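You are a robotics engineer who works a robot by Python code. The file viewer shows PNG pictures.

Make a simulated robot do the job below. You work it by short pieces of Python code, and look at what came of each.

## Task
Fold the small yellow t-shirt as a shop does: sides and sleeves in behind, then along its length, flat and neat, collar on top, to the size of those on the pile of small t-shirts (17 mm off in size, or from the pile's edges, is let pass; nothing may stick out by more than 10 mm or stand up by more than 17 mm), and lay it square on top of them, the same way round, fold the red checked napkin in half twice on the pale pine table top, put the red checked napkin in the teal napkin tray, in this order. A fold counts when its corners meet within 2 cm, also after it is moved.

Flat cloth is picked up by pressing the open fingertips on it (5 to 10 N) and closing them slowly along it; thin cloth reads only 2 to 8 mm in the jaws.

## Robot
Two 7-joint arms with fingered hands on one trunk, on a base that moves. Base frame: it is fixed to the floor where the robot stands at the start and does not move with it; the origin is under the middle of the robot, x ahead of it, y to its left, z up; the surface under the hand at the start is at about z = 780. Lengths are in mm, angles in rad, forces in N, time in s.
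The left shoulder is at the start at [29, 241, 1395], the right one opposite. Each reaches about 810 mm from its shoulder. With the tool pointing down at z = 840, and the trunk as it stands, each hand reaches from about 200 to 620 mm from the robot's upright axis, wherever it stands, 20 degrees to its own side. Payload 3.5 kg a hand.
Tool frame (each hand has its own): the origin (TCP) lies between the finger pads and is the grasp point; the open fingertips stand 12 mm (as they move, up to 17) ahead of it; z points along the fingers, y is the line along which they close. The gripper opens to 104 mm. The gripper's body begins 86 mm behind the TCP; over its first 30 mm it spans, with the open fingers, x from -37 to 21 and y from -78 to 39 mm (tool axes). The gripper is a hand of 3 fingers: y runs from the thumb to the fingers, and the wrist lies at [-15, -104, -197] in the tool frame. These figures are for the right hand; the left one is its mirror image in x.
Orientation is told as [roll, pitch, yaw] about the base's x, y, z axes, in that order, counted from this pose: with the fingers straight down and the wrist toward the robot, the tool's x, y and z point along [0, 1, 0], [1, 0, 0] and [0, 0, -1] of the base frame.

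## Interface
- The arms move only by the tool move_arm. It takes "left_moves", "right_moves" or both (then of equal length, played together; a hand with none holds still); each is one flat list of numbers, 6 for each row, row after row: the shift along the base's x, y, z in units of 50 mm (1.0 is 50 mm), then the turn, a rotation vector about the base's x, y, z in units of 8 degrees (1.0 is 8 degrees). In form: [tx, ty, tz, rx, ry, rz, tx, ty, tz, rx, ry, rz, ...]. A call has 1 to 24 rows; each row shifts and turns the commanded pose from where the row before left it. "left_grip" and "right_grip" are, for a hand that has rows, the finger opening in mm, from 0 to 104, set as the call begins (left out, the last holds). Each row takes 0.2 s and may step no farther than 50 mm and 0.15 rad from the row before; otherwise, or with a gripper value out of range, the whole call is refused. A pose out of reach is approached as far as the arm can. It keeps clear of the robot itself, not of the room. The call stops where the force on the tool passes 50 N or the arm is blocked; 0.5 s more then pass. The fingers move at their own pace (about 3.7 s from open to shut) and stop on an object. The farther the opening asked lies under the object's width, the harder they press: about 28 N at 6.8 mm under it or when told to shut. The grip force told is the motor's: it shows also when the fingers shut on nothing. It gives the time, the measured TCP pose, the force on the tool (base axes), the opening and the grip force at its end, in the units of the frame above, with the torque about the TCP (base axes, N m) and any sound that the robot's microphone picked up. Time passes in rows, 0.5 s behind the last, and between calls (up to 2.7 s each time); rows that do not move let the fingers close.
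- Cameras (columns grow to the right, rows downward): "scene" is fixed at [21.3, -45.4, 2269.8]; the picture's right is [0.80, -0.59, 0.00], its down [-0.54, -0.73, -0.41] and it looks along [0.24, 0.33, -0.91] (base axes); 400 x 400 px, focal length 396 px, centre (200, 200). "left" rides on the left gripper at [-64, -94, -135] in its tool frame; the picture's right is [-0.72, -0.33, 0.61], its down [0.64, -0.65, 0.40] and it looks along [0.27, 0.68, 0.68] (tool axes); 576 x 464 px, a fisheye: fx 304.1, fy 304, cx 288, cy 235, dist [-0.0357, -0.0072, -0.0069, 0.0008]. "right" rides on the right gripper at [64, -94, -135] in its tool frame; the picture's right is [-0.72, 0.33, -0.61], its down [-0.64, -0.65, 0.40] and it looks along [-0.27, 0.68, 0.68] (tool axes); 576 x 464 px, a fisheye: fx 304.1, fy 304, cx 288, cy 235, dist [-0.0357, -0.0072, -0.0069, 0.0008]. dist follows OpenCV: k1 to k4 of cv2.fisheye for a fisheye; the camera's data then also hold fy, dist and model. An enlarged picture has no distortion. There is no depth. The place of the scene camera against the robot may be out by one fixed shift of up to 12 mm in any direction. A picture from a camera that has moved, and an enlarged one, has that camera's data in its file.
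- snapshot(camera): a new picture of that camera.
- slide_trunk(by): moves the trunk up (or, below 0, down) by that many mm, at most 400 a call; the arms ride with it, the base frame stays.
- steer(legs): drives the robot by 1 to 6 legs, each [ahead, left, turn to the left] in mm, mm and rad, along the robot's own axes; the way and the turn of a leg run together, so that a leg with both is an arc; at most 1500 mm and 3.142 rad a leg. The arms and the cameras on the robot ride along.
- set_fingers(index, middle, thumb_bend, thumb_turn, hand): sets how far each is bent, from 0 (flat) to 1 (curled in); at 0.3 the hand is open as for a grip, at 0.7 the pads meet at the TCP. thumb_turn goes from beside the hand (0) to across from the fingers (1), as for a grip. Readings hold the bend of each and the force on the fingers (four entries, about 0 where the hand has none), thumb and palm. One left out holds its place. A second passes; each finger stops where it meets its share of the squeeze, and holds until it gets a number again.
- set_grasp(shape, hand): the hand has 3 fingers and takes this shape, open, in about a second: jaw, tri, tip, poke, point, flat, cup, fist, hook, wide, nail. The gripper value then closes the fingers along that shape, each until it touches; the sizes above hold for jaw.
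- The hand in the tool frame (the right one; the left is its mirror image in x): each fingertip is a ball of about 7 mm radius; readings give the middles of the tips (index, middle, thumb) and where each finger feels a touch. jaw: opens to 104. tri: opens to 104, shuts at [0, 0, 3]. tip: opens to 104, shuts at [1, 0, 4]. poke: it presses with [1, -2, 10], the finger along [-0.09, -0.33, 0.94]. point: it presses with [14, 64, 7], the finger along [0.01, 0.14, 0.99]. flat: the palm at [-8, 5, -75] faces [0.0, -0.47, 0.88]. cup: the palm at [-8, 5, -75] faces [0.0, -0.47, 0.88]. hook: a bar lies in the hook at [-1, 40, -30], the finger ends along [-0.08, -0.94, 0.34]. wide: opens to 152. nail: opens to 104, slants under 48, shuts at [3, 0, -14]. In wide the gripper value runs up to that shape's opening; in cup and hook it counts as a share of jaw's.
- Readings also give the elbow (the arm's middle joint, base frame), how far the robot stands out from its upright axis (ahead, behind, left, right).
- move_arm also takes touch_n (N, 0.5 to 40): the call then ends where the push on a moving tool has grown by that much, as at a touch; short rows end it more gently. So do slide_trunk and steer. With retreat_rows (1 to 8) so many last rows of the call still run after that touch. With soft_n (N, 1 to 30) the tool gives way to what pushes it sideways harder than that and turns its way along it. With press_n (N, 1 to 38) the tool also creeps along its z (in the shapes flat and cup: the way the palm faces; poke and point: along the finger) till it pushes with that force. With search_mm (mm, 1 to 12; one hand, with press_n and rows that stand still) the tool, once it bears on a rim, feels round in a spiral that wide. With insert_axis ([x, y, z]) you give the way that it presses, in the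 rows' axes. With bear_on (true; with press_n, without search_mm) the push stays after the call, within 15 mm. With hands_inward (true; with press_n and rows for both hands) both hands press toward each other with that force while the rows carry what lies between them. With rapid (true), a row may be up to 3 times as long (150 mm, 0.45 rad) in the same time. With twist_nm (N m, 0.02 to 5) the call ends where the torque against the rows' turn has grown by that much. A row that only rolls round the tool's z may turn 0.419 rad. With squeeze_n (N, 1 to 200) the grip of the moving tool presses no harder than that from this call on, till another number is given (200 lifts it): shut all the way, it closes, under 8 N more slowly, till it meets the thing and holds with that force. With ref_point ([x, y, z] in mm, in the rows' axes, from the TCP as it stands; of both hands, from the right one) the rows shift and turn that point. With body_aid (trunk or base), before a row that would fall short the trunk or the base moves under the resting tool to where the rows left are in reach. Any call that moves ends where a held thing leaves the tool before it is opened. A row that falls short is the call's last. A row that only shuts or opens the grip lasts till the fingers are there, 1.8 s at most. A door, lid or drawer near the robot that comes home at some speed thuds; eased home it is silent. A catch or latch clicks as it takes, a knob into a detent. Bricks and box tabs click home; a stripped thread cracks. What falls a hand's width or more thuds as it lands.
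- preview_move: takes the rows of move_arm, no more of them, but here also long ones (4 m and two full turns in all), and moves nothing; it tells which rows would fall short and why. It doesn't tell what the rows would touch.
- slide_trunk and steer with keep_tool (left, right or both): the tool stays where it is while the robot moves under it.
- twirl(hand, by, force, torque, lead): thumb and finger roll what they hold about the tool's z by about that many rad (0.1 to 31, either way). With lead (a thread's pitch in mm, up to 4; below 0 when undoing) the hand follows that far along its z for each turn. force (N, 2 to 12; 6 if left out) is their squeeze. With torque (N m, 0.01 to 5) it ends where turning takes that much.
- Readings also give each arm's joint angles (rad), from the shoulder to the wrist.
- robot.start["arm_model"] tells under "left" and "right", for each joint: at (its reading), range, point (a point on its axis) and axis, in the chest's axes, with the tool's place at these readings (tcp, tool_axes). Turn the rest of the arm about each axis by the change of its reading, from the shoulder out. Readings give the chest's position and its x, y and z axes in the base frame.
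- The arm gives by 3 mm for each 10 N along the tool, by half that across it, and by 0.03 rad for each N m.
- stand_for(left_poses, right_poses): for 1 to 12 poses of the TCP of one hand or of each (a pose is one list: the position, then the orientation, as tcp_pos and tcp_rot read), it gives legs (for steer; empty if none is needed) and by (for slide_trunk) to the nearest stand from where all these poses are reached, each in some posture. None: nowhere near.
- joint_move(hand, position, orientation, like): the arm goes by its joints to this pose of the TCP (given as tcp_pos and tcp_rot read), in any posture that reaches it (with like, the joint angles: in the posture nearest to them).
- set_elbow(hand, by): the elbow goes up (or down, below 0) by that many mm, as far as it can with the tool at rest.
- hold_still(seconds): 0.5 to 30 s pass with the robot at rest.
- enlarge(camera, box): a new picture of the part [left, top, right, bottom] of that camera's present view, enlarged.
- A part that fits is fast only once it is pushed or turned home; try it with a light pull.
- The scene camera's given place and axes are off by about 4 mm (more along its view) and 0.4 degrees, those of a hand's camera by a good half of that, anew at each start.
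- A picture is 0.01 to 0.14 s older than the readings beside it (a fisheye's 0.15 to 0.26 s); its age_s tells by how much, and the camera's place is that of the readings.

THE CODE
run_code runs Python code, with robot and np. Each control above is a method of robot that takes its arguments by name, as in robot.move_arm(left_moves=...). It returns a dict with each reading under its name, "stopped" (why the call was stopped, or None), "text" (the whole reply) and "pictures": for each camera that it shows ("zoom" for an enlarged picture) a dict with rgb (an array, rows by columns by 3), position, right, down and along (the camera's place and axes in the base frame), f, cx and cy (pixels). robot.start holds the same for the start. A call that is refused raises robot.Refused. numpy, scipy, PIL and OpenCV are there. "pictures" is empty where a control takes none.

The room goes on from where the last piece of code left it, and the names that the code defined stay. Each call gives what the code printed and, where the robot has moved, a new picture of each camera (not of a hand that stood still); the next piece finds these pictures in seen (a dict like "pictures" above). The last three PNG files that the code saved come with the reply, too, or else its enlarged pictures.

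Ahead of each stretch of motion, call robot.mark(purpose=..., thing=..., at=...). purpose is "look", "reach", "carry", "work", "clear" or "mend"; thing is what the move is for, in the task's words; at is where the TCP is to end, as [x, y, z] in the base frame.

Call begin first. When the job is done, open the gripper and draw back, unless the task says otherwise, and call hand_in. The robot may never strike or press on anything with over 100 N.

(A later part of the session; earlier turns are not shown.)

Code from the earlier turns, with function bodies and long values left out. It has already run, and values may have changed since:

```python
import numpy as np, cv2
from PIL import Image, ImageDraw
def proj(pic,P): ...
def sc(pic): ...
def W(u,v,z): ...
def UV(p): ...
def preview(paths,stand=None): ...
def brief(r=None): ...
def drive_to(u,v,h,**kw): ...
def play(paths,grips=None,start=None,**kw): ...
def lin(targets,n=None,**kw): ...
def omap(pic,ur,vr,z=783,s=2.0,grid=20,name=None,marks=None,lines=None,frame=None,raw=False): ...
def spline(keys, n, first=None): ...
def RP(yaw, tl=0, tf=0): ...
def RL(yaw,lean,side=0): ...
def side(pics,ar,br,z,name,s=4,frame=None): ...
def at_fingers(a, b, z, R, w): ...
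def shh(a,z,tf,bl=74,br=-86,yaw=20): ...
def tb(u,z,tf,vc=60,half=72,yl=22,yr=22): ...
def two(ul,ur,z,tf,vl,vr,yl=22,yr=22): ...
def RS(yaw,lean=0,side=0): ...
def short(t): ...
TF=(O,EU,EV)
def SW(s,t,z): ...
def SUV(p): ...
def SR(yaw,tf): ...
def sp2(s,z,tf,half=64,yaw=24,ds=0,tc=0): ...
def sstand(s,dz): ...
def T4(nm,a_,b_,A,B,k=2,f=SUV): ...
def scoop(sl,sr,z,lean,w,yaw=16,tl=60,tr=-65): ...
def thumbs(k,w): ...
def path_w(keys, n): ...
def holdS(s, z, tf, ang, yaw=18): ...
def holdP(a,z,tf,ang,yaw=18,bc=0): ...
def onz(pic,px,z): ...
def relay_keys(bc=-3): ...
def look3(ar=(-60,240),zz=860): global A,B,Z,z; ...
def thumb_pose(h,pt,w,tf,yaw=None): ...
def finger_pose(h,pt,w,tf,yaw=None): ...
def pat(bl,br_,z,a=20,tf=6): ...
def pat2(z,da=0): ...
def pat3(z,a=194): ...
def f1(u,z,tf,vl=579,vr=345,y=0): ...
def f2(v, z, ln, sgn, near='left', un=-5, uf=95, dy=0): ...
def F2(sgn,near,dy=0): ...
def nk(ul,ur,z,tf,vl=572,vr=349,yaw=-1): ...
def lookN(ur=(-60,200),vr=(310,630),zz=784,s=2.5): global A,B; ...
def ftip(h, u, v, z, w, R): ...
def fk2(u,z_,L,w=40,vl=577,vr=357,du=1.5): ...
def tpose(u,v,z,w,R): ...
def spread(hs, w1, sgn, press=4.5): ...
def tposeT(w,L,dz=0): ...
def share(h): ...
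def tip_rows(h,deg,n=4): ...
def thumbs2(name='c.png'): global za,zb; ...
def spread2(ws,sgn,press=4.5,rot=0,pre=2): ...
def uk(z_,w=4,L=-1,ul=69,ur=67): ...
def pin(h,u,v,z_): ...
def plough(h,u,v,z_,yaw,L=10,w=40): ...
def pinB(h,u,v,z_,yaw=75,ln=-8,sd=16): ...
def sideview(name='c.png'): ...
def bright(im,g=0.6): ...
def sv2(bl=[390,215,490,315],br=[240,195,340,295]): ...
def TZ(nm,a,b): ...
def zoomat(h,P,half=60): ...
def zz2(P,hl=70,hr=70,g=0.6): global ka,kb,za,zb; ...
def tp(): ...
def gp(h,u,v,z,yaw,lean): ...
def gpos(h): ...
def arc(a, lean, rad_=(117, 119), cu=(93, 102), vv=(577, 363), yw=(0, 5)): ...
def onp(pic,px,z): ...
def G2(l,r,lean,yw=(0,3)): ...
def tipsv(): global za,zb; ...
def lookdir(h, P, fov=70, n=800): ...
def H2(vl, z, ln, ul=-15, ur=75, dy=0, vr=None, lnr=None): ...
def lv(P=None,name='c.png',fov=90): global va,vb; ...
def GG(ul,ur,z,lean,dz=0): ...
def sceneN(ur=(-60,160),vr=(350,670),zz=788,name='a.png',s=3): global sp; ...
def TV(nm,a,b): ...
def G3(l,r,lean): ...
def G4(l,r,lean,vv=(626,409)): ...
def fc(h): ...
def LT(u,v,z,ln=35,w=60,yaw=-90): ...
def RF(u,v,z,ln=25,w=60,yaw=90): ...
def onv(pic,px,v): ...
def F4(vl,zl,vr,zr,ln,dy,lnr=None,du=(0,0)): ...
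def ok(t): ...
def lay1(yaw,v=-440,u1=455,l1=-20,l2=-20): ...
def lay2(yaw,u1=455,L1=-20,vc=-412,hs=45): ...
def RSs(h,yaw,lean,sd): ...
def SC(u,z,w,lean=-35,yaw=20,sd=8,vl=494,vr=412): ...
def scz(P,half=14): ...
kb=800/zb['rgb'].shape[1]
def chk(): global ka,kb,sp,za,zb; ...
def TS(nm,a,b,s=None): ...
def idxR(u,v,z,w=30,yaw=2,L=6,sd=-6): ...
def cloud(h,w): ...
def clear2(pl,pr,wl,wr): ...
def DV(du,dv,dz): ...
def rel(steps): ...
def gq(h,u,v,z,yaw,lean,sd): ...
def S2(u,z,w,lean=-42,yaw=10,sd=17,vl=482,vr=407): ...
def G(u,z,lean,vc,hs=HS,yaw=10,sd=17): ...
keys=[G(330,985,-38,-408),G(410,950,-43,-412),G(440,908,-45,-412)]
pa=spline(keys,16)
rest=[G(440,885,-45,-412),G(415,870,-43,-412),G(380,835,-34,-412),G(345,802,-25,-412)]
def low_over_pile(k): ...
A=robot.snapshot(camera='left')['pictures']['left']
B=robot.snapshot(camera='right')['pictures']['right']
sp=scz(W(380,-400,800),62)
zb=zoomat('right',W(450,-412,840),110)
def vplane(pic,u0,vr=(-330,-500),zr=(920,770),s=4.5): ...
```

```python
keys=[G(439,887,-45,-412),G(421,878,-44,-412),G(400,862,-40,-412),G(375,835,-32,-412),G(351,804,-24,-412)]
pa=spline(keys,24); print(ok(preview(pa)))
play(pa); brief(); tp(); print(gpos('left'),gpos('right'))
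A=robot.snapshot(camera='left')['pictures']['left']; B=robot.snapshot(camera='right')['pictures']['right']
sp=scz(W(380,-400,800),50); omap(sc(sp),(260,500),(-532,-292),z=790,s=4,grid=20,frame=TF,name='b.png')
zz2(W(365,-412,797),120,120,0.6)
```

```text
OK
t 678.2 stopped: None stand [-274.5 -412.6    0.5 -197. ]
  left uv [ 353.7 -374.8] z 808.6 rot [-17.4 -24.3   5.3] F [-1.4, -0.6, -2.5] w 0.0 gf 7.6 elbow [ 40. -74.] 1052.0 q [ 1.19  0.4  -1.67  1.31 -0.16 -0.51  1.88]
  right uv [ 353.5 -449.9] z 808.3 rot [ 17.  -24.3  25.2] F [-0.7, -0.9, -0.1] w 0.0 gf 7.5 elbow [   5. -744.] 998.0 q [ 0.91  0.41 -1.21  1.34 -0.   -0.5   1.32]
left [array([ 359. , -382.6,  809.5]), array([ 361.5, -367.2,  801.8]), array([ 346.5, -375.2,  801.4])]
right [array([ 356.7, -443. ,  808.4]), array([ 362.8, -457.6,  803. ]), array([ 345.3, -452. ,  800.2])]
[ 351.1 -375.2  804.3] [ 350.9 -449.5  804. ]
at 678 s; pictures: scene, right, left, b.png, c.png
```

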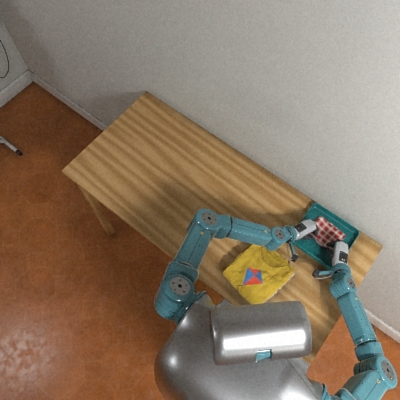

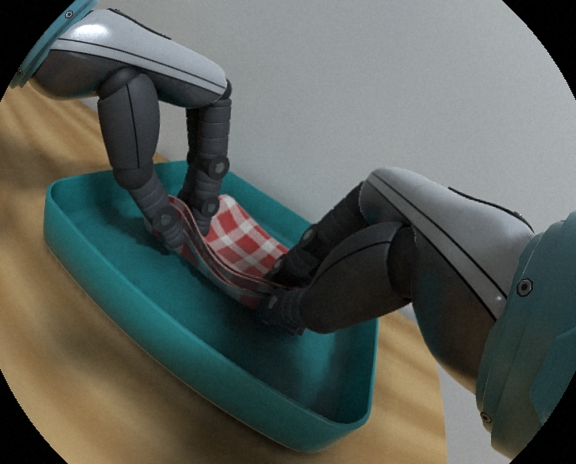

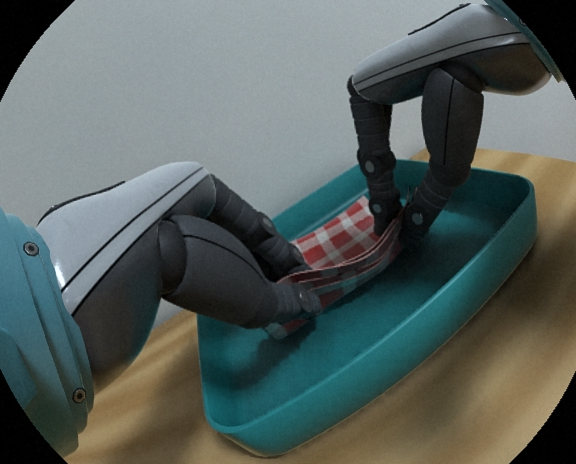

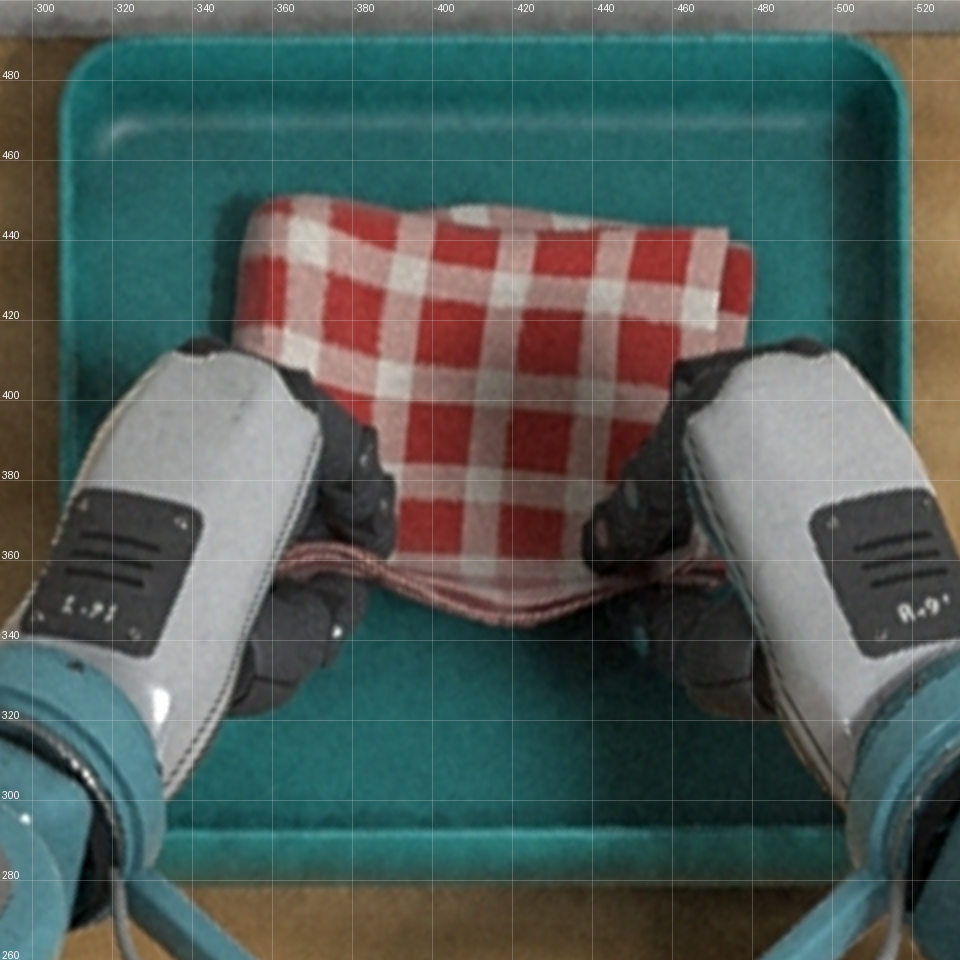

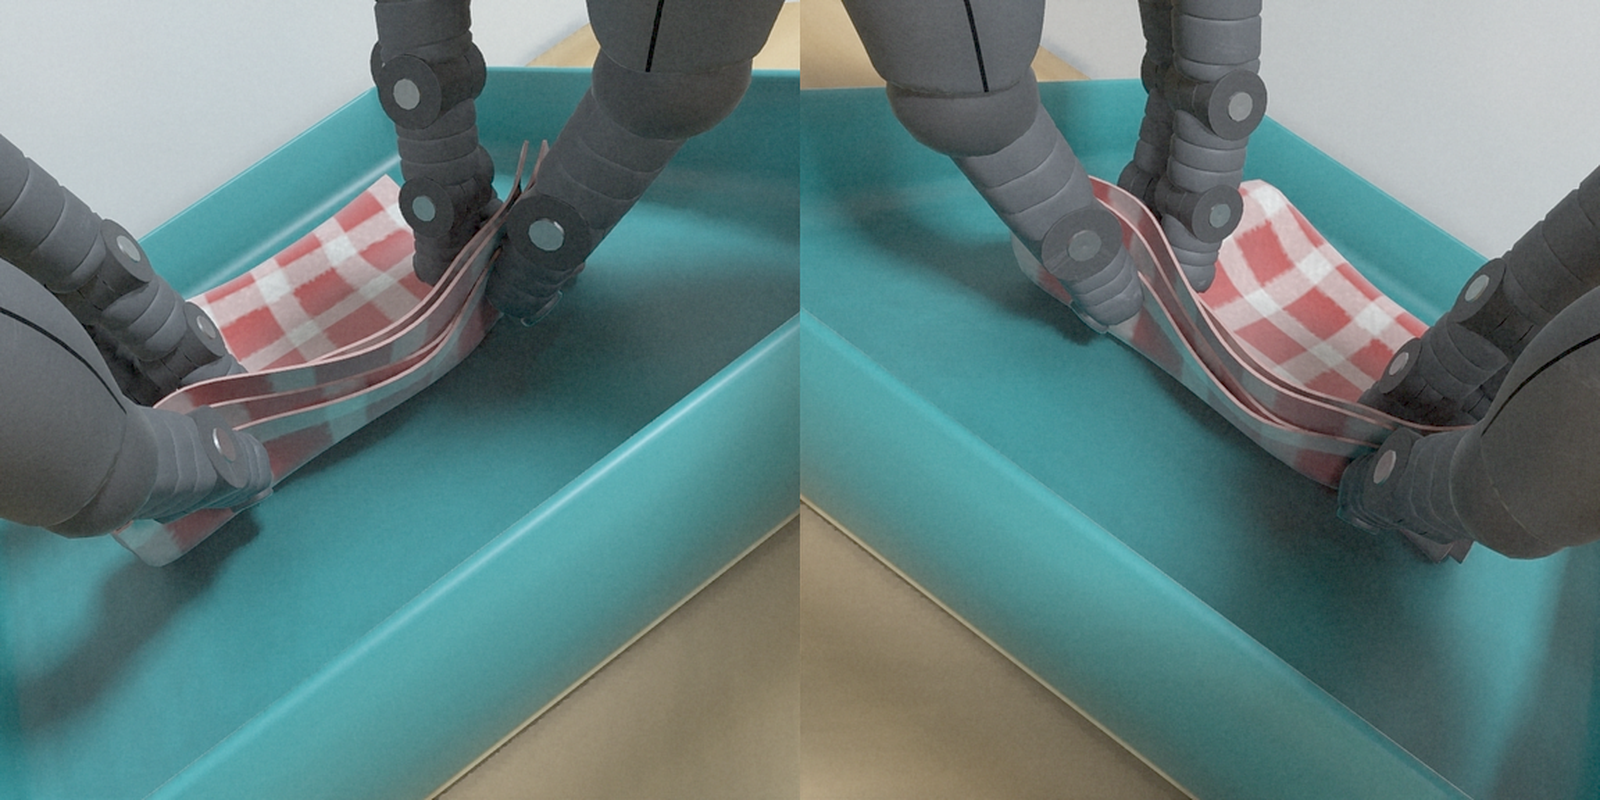

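```python
def FG(u,z,lean,w,vl=-376,vr=-449,yaw=10,sd=17):
    o={}
    for h,v in (('left',vl),('right',vr)):
        R=RSs(h,yaw,lean,sd); o[h]=(W(u,v,z)-R@np.array([0,w/2+7,3.5]),R)
    return o
kf=FG(363,812,-10,32)
pa=lin(kf,7,ease=False); print(ok(preview(pa)))
for i in range(7):
    w_=min(32,5.6*(i+1)); p,R=pa['right'][i]
    th=p+R@np.array([0,-(w_/2+7.5),3]); fi=p+R@np.array([0,w_/2+7,3.5])
    print(np.r_[UV(th)[:2],th[2]].round(0),np.r_[UV(fi)[:2],fi[2]].round(0),round(clear2(pa['left'][i],pa['right'][i],w_,w_)))
robot.mark(purpose='clear',thing='red checked napkin',at=[float(x) for x in kf['right'][0]])
play(pa,grips={'left':32,'right':32}); brief(); tp()
A=robot.snapshot(camera='left')['pictures']['left']; B=robot.snapshot(camera='right')['pictures']['right']
sp=scz(W(380,-400,800),50); omap(sc(sp),(260,500),(-532,-292),z=790,s=4,grid=20,frame=TF,name='b.png')
zz2(W(345,-412,792),120,120,0.6)
```

```text
OK
[ 343. -451.  802.] [ 362. -448.  809.] 34
[ 338. -452.  802.] [ 362. -448.  810.] 34
[ 334. -453.  802.] [ 363. -448.  811.] 33
[ 329. -454.  802.] [ 364. -448.  812.] 33
[ 324. -456.  802.] [ 365. -448.  812.] 32
[ 320. -456.  803.] [ 365. -448.  812.] 32
[ 318. -457.  804.] [ 363. -449.  812.] 31
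t 680.1 stopped: None stand [-274.5 -412.6    0.5 -196.7]
  left uv [ 339.6 -371. ] z 810.4 rot [-17.   -9.9   5.2] F [-1.5, -0.1, -1.7] w 29.6 gf 0.0 elbow [ 68. -84.] 1109.0 q [ 1.43  0.37 -1.92  1.31  0.44 -0.49  1.67]
  right uv [ 340.3 -454.3] z 811.0 rot [ 16.9 -10.   25. ] F [0.2, -1.0, 0.0] w 33.0 gf 0.1 elbow [  38. -749.] 1044.0 q [ 1.13  0.44 -1.42  1.35  0.5  -0.64  1.18]
left [array([ 361. , -381.5,  812.2]), array([ 364.8, -365.5,  807.9]), array([ 316.2, -368. ,  803.2])]
right [array([ 361.7, -443.6,  813.2]), array([ 365.5, -459.9,  808.2]), array([ 316.9, -457.2,  803.4])]
at 680 s; pictures: scene, right, left, b.png, c.png
```

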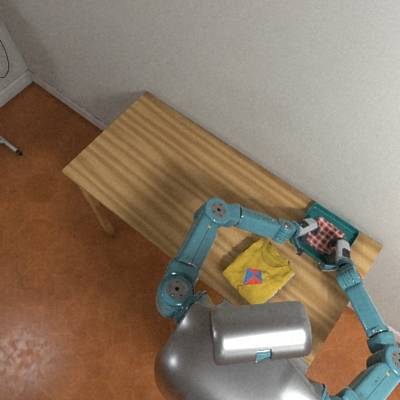

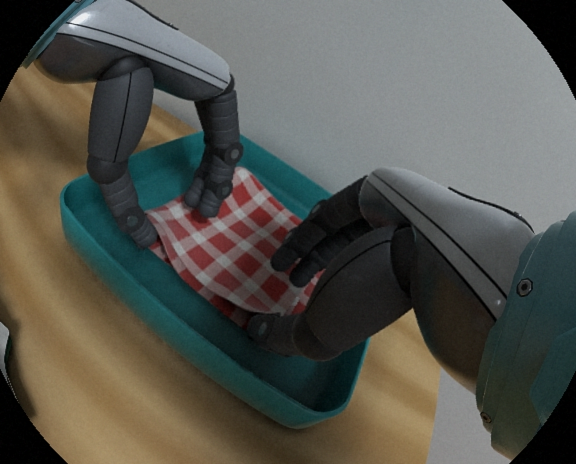

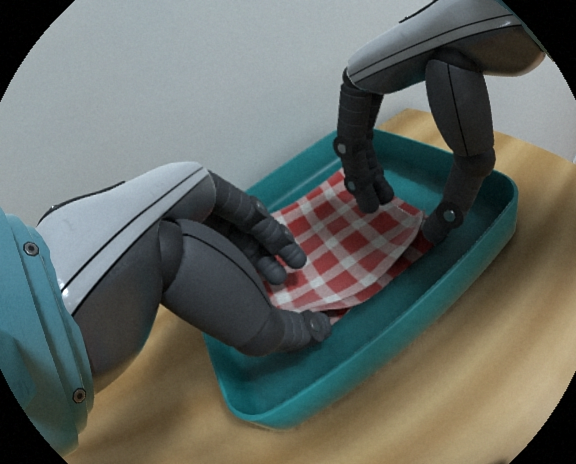

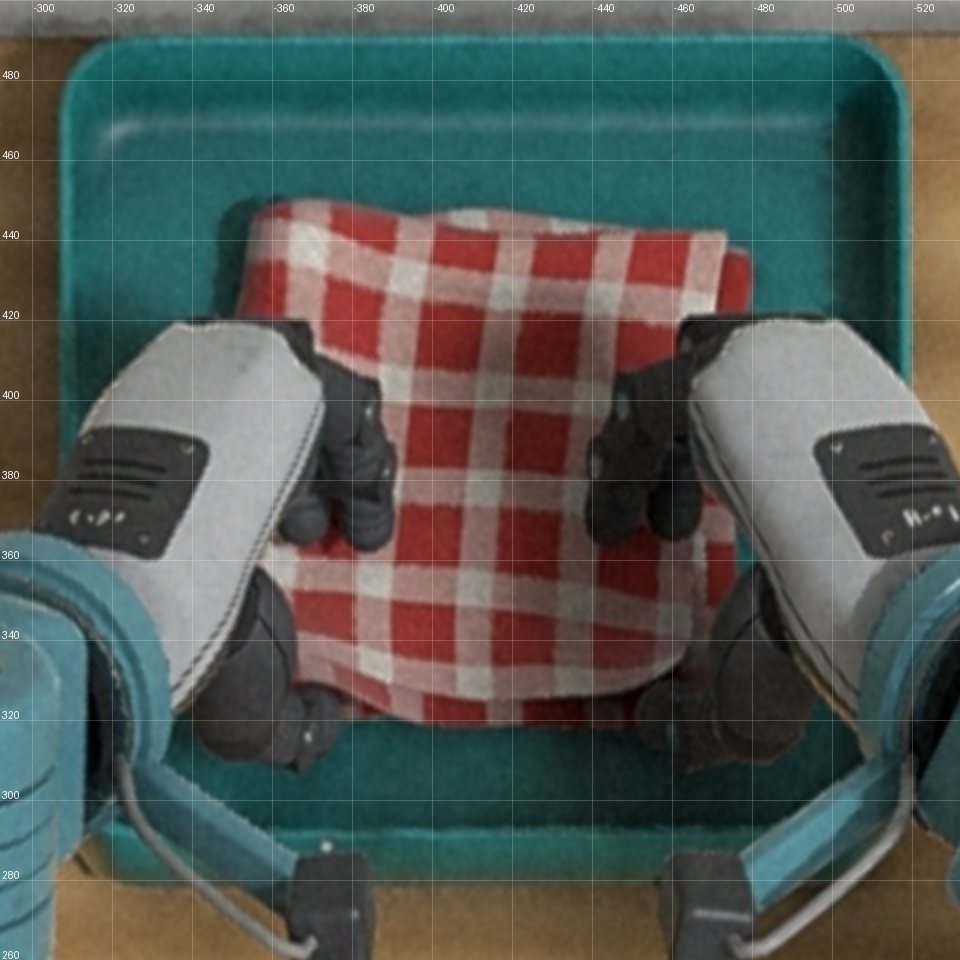

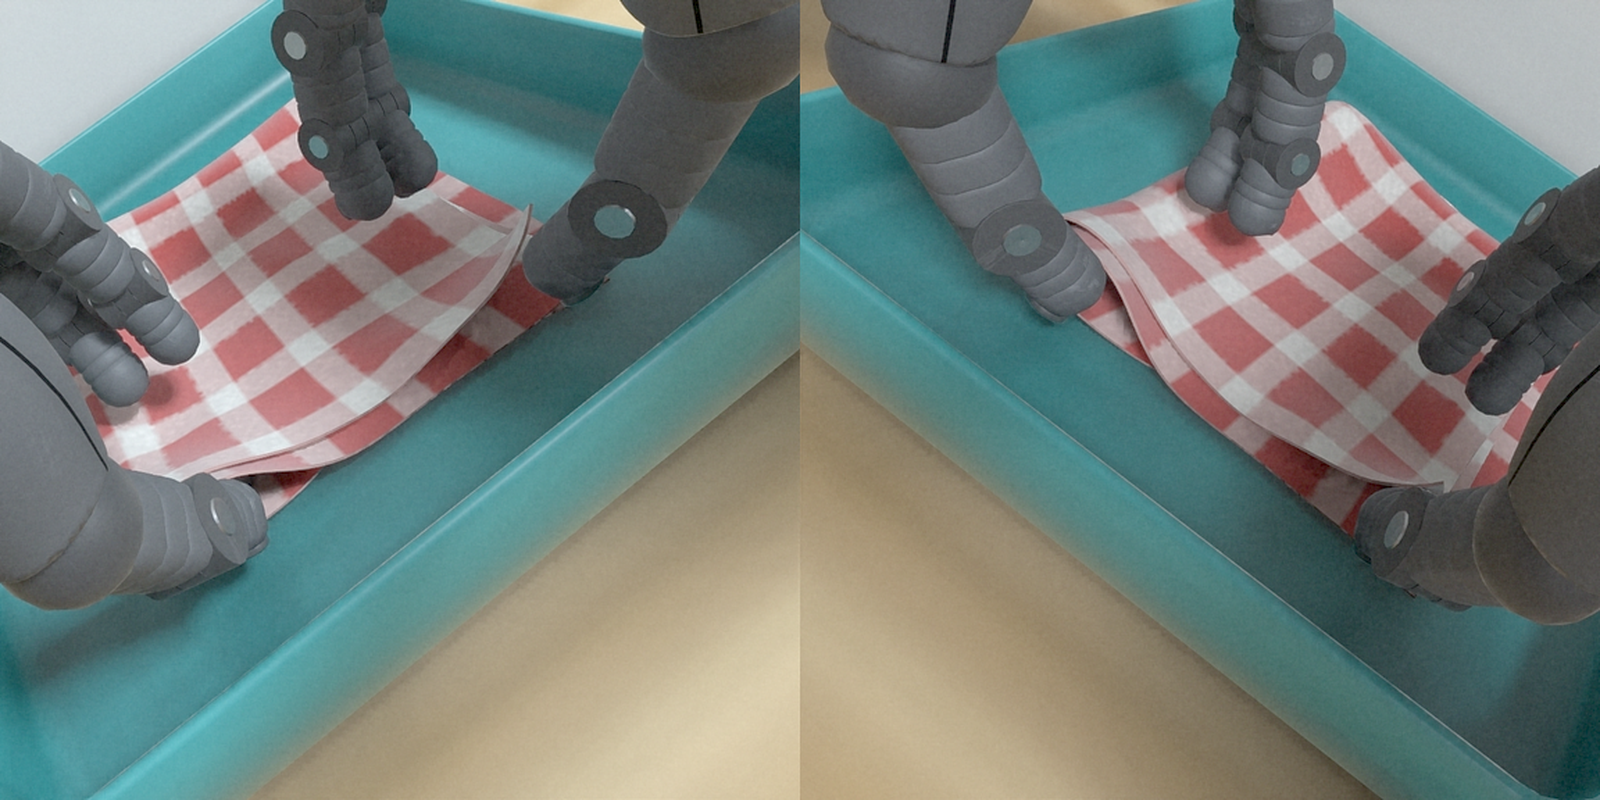

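```python
keys=[FG(355,813,-9,32),FG(351,820,-8,32),FG(349,836,-8,32)]
pa=spline(keys,8); print(ok(preview(pa)))
play(pa); brief(); tp()
A=robot.snapshot(camera='left')['pictures']['left']; B=robot.snapshot(camera='right')['pictures']['right']
sp=scz(W(380,-400,800),50); omap(sc(sp),(260,500),(-532,-292),z=790,s=4,grid=20,frame=TF,name='b.png')
zz2(W(345,-412,792),120,120,0.6)
```

```text
OK
t 682.2 stopped: None stand [-274.5 -412.6    0.5 -197.8]
  left uv [ 327.  -370.8] z 836.2 rot [-16.9  -8.    5. ] F [-0.9, -0.5, -1.9] w 29.6 gf 0.1 elbow [ 72. -74.] 1135.0 q [ 1.53  0.4  -1.97  1.44  0.54 -0.55  1.66]
  right uv [ 326.2 -453.3] z 835.8 rot [17.1 -8.2 25.1] F [0.2, -0.8, -0.2] w 33.0 gf 0.0 elbow [  40. -762.] 1054.0 q [ 1.16  0.48 -1.4   1.47  0.55 -0.74  1.18]
left [array([ 348.4, -381.4,  837.3]), array([ 352.1, -365.4,  832.9]), array([ 303.4, -367.7,  829.8])]
right [array([ 347.6, -442.5,  837.3]), array([ 351.3, -458.9,  832.3]), array([ 302.6, -456.3,  828.9])]
at 682 s; pictures: scene, right, left, b.png, c.png
```

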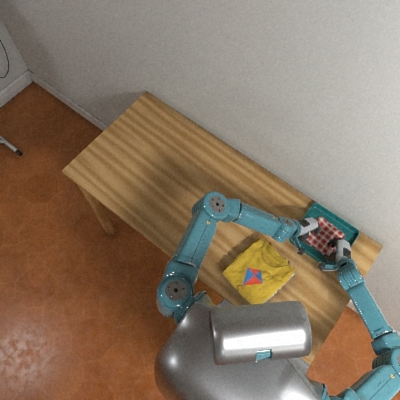

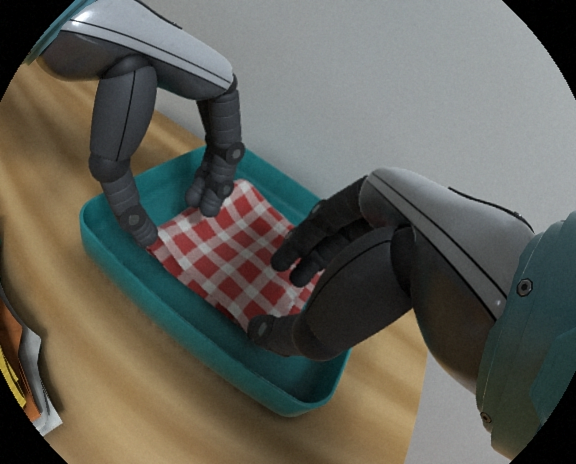

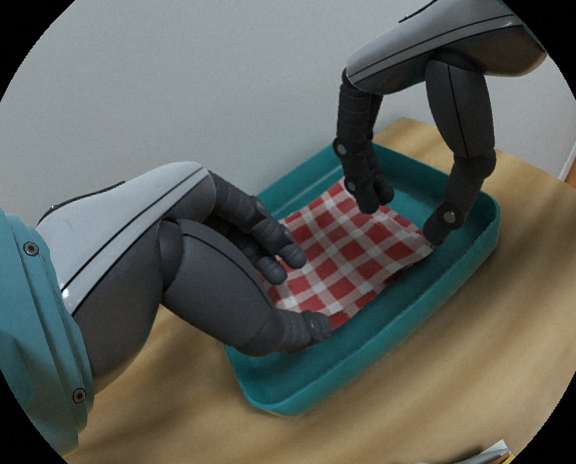

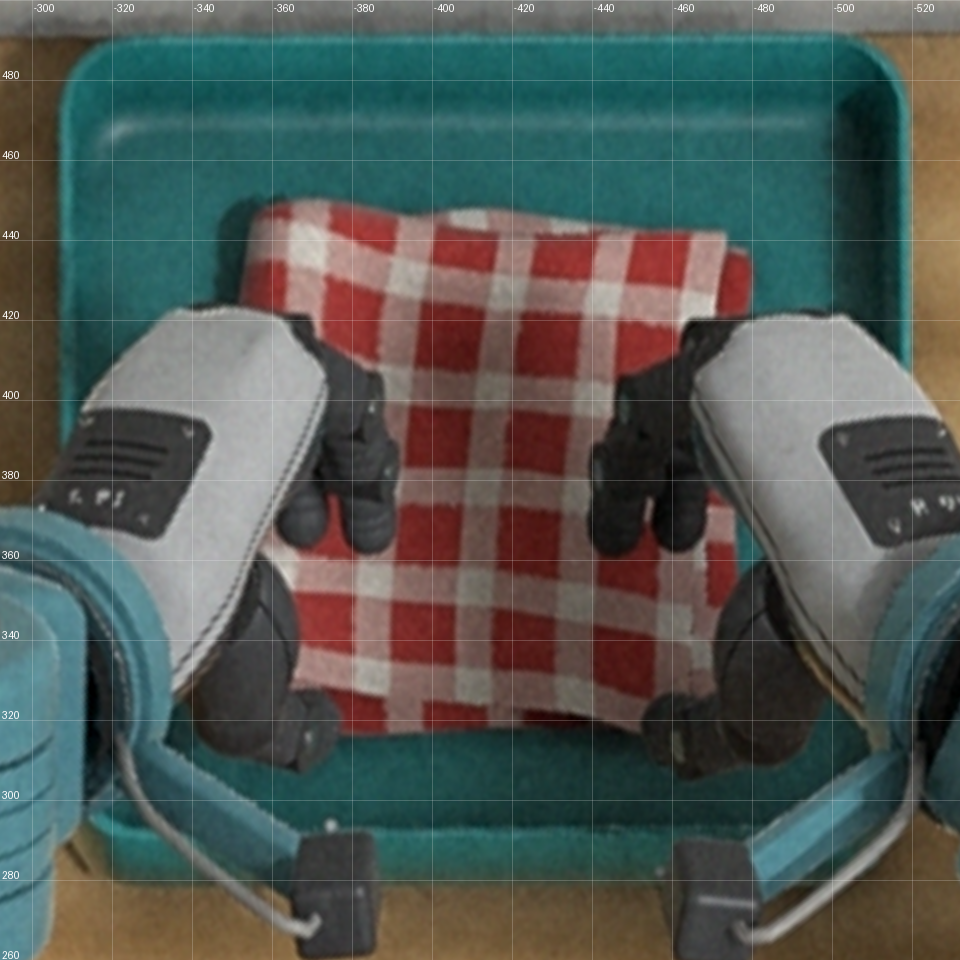

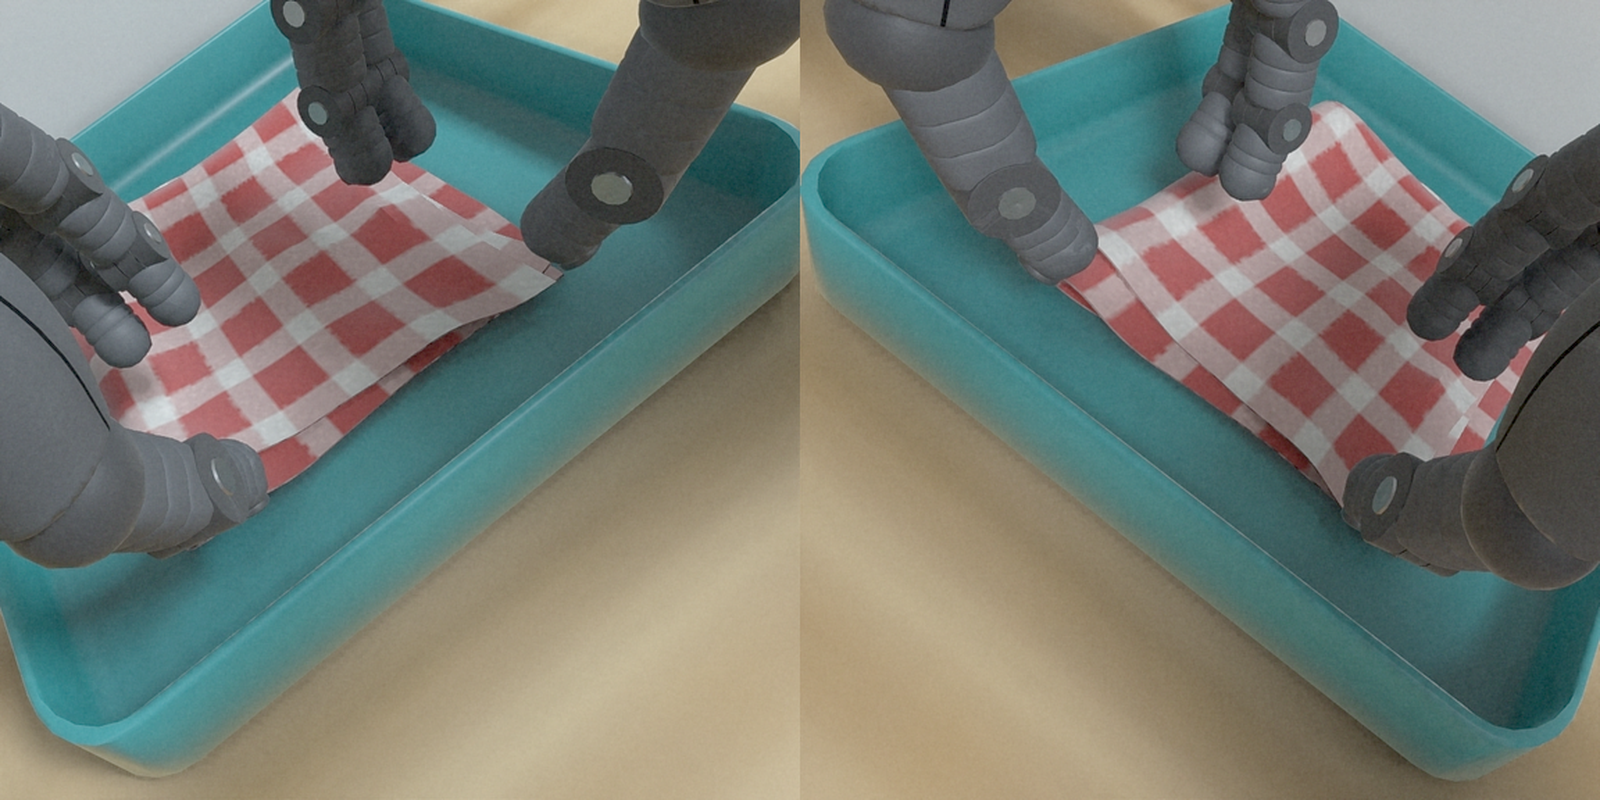

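```python
kf=FG(372,905,-8,80,vl=-335,vr=-520)
pa=lin(kf,9); print(ok(preview(pa)))
robot.mark(purpose='clear',thing='red checked napkin',at=[float(x) for x in kf['right'][0]])
play(pa,grips={'left':80,'right':80}); brief(); tp()
A=robot.snapshot(camera='left')['pictures']['left']; B=robot.snapshot(camera='right')['pictures']['right']
sp=scz(W(380,-410,790),40); omap(sc(sp),(290,470),(-502,-322),z=788,s=5.5,grid=10,frame=TF,name='b.png')
side([A,B],(290,470),(-502,-322),788,'s.png',s=4.2,frame=TF)
zz2(W(322,-465,788),25,25,0.6)
```

```text
OK
t 684.3 stopped: None stand [-274.5 -412.6    0.5 -196.4]
  left uv [ 325.5 -326.3] z 901.9 rot [-16.9  -8.    5. ] F [-0.6, -0.8, -2.1] w 82.0 gf 0.1 elbow [ 60. -30.] 1190.0 q [ 1.73  0.55 -2.03  1.61  0.71 -0.53  1.57]
  right uv [ 325.6 -530. ] z 902.0 rot [17.3 -7.7 25. ] F [0.4, -1.3, -0.3] w 80.2 gf 0.1 elbow [  22. -828.] 1102.0 q [ 1.29  0.73 -1.4   1.65  0.8  -0.76  1.04]
left [array([ 370.7, -341.2,  906.2]), array([ 373.1, -325.1,  901.2]), array([ 278.4, -319.6,  892. ])]
right [array([ 370.3, -514.3,  906.5]), array([ 374.3, -530.9,  901.5]), array([ 279.1, -537. ,  892.6])]
at 684 s; pictures: scene, right, left, b.png, s.png, c.png
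```

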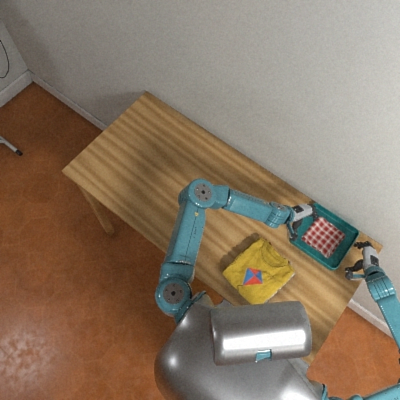

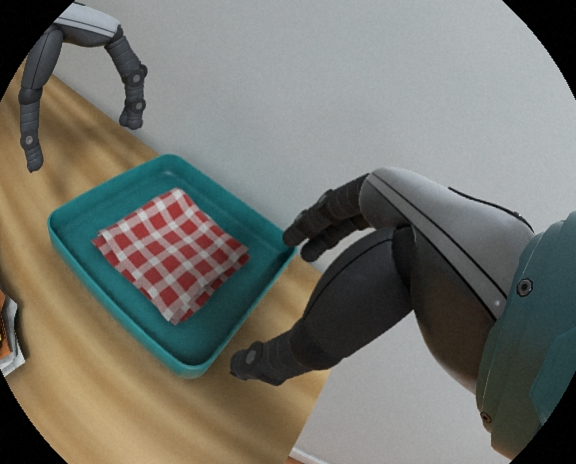

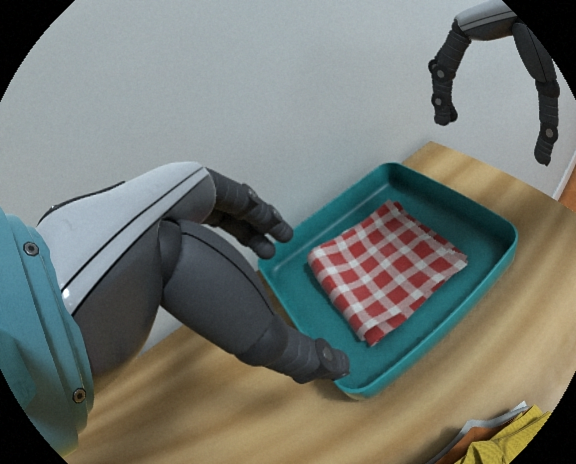

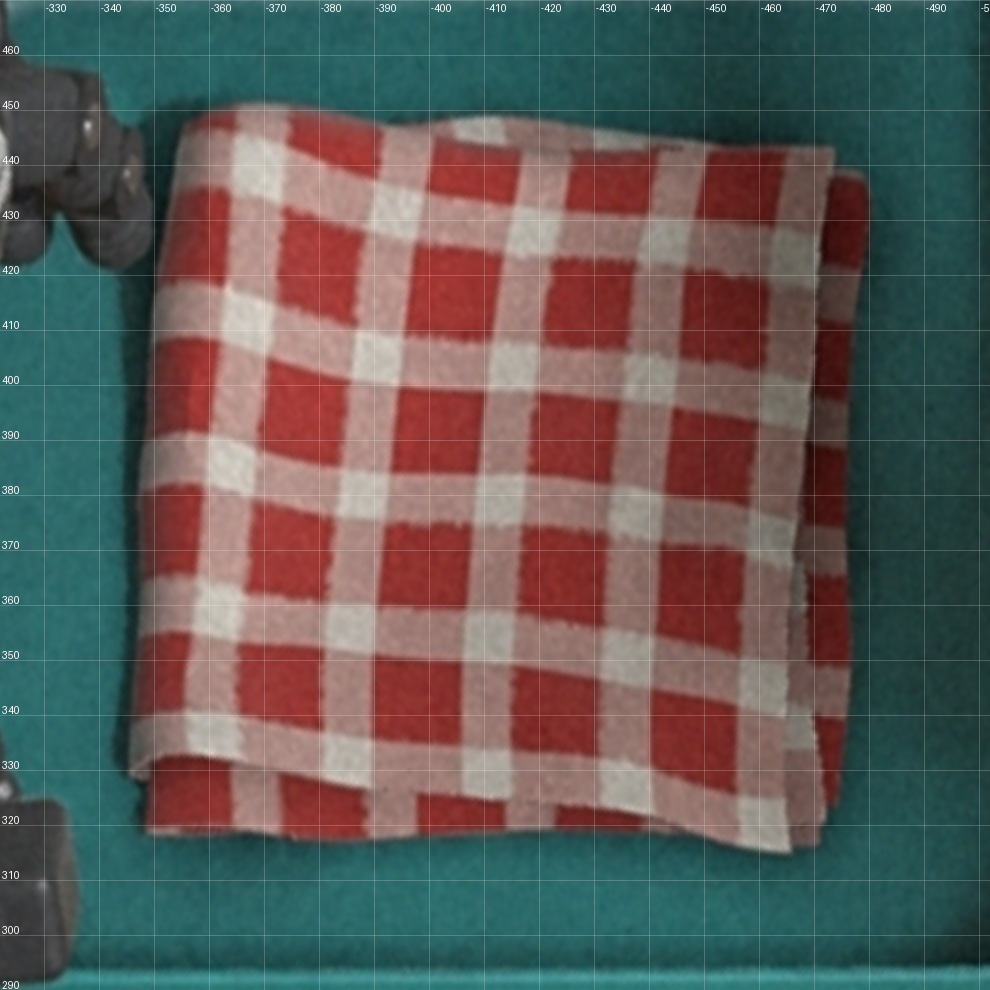

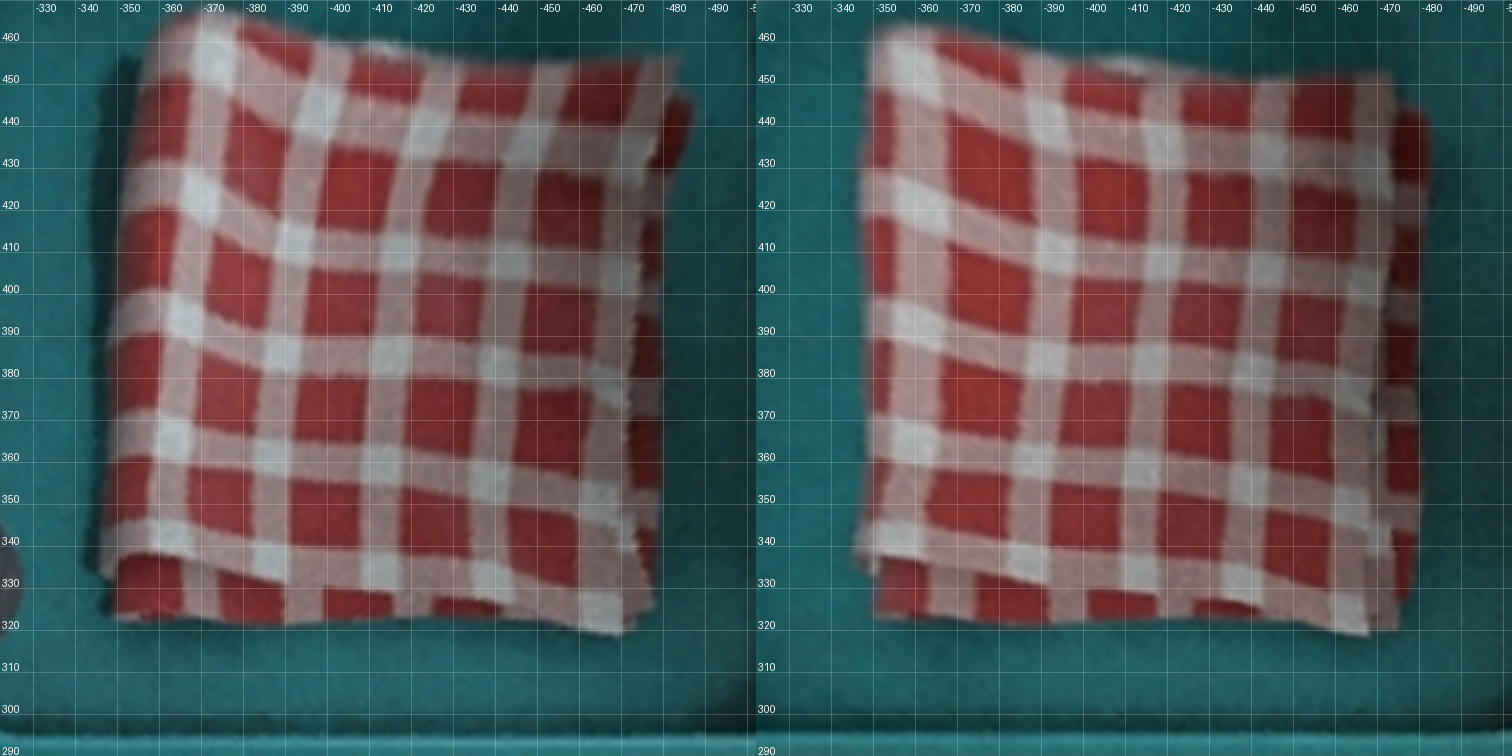

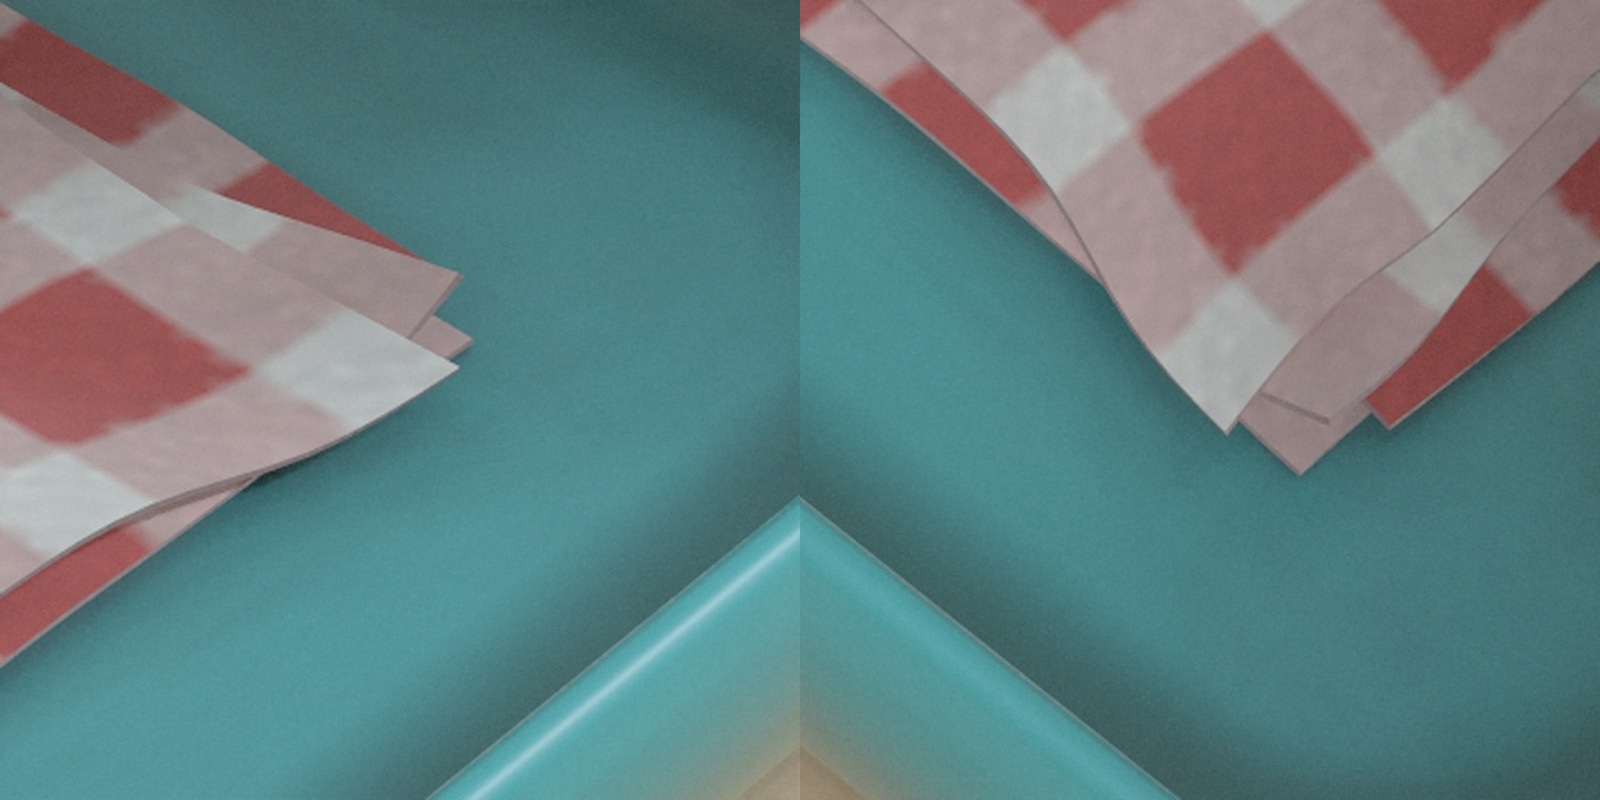

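```python
pBL=TZ('BL',(458,367),(1227,433)); pTL=TZ('TL',(461,274),(1329,420)); pBR=TZ('BR',(472,342),(1299,473))
def onzp(pic,px,z_):
    o=np.array(pic['position'],float); d=np.array(pic['along'])+np.array(pic['right'])*(px[0]-pic['cx'])/pic['f']+np.array(pic['down'])*(px[1]-pic['cy'])/pic['f']
    return o+d*(z_-o[2])/d[2]
pTR=onzp(zb,(np.array([1390,428])-[800,0])/kb,pBR[2]+1.5); print('TR',UV(pTR).round(1))
C={'BL':pBL,'TL':pTL,'TR':pTR,'BR':pBR}
print({a+'-'+b:round(float(np.linalg.norm(C[a]-C[b])),1) for a in C for b in C if a<b})
sp=scz(W(110,-300,850),48); omap(sc(sp),(-30,250),(-440,-160),z=858,s=3.5,grid=20,frame=TF,name='b.png')
zz2(W(450,-412,795),70,70,0.6)
```

```text
BL [ 317.9 -468.8] 790.2 [0.2 0.2]
TL [ 322.3 -474.7] 793.3 [0.2 0.2]
BR [ 321.  -474.3] 785.3 [0.1 0.1]
TR [ 327.7 -477.4]
{'BL-TL': 8.0, 'BL-TR': 13.5, 'BL-BR': 8.0, 'TL-TR': 8.9, 'BR-TL': 8.1, 'BR-TR': 7.5}
at 684 s; pictures: b.png, c.png
```

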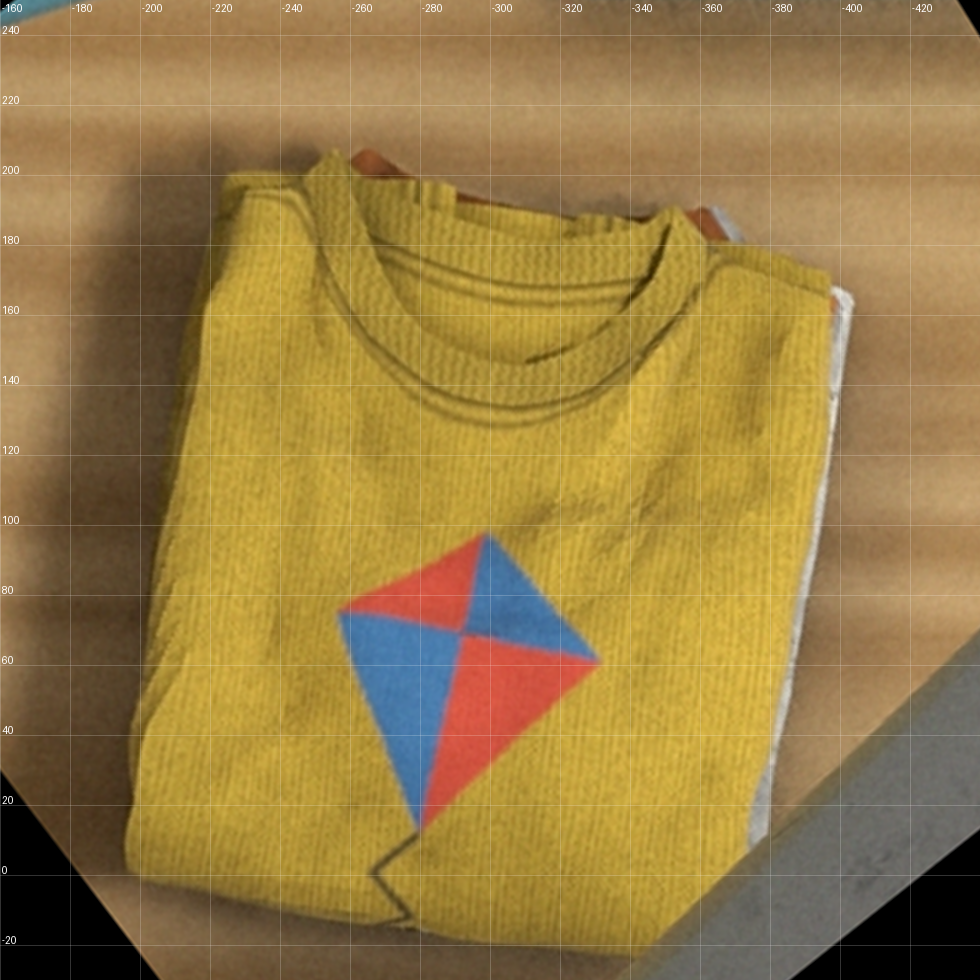

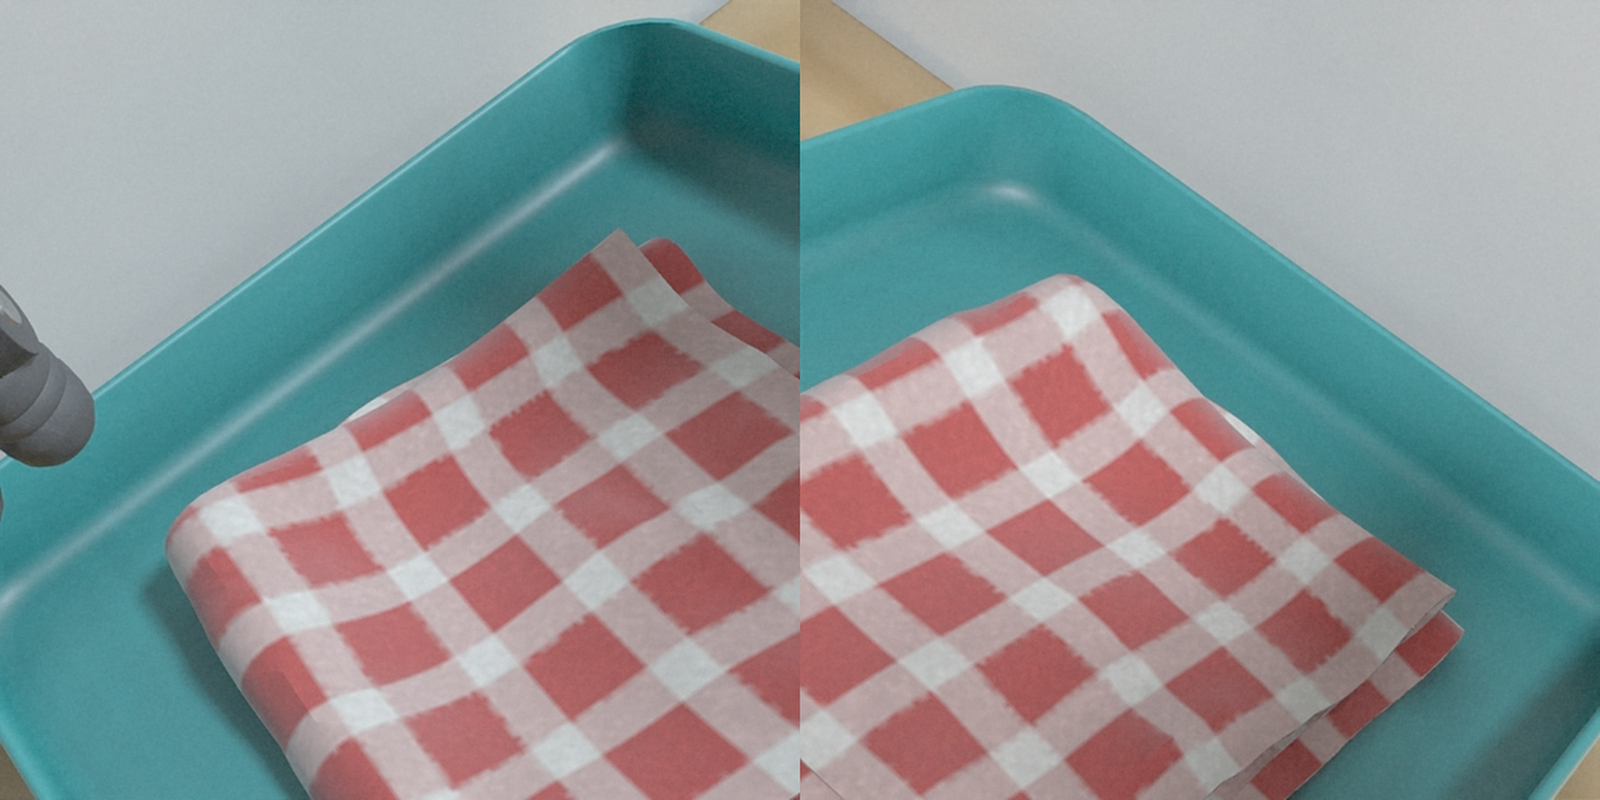

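```python
a=TZ('far top',(620,228),(1455,592)); b=TZ('far bottom',(668,241),(1462,632)); print(np.linalg.norm(a-b))
TZ('highest bump',(232,522),(1072,312))
kf=FG(250,1010,-12,104,vl=-270,vr=-555)
pa=lin(kf,9); print(ok(preview(pa)),[low_over_pile({h:pa[h][i] for h in pa}) for i in range(9)])
robot.mark(purpose='clear',thing='red checked napkin',at=[float(x) for x in kf['right'][0]])
play(pa,grips={'left':104,'right':104}); brief()
sp=scz(W(260,-360,810),75); Image.fromarray(sp['rgb']).save('b.png')
```

```text
far top [ 443.  -476.3] 799.3 [1.2 1.2]
far bottom [ 438.  -482.9] 794.0 [0.1 0.1]
9.792359185270652
highest bump [ 438.9 -370.1] 802.9 [0.7 0.7]
OK [75, 73, 70, 71, 80, 92, 104, 114, 121]
t 686.5 stopped: None stand [-274.5 -412.6    0.5 -196.3]
  left uv [ 193.  -258.4] z 1001.5 rot [-17.1 -12.    5.1] F [-1.3, -0.4, -1.5] w 95.3 gf 0.1 elbow [-47.  85.] 1227.0 q [ 1.96  1.07 -2.01  2.34  0.65 -0.8   1.59]
  right uv [ 192.5 -565.9] z 1001.5 rot [ 16.5 -12.1  25.2] F [0.4, -0.8, -0.3] w 100.4 gf 0.0 elbow [ -57. -911.] 1146.0 q [ 1.32  1.13 -1.29  2.37  0.73 -1.01  1.29]
at 687 s; pictures: scene, right, left, b.png
```

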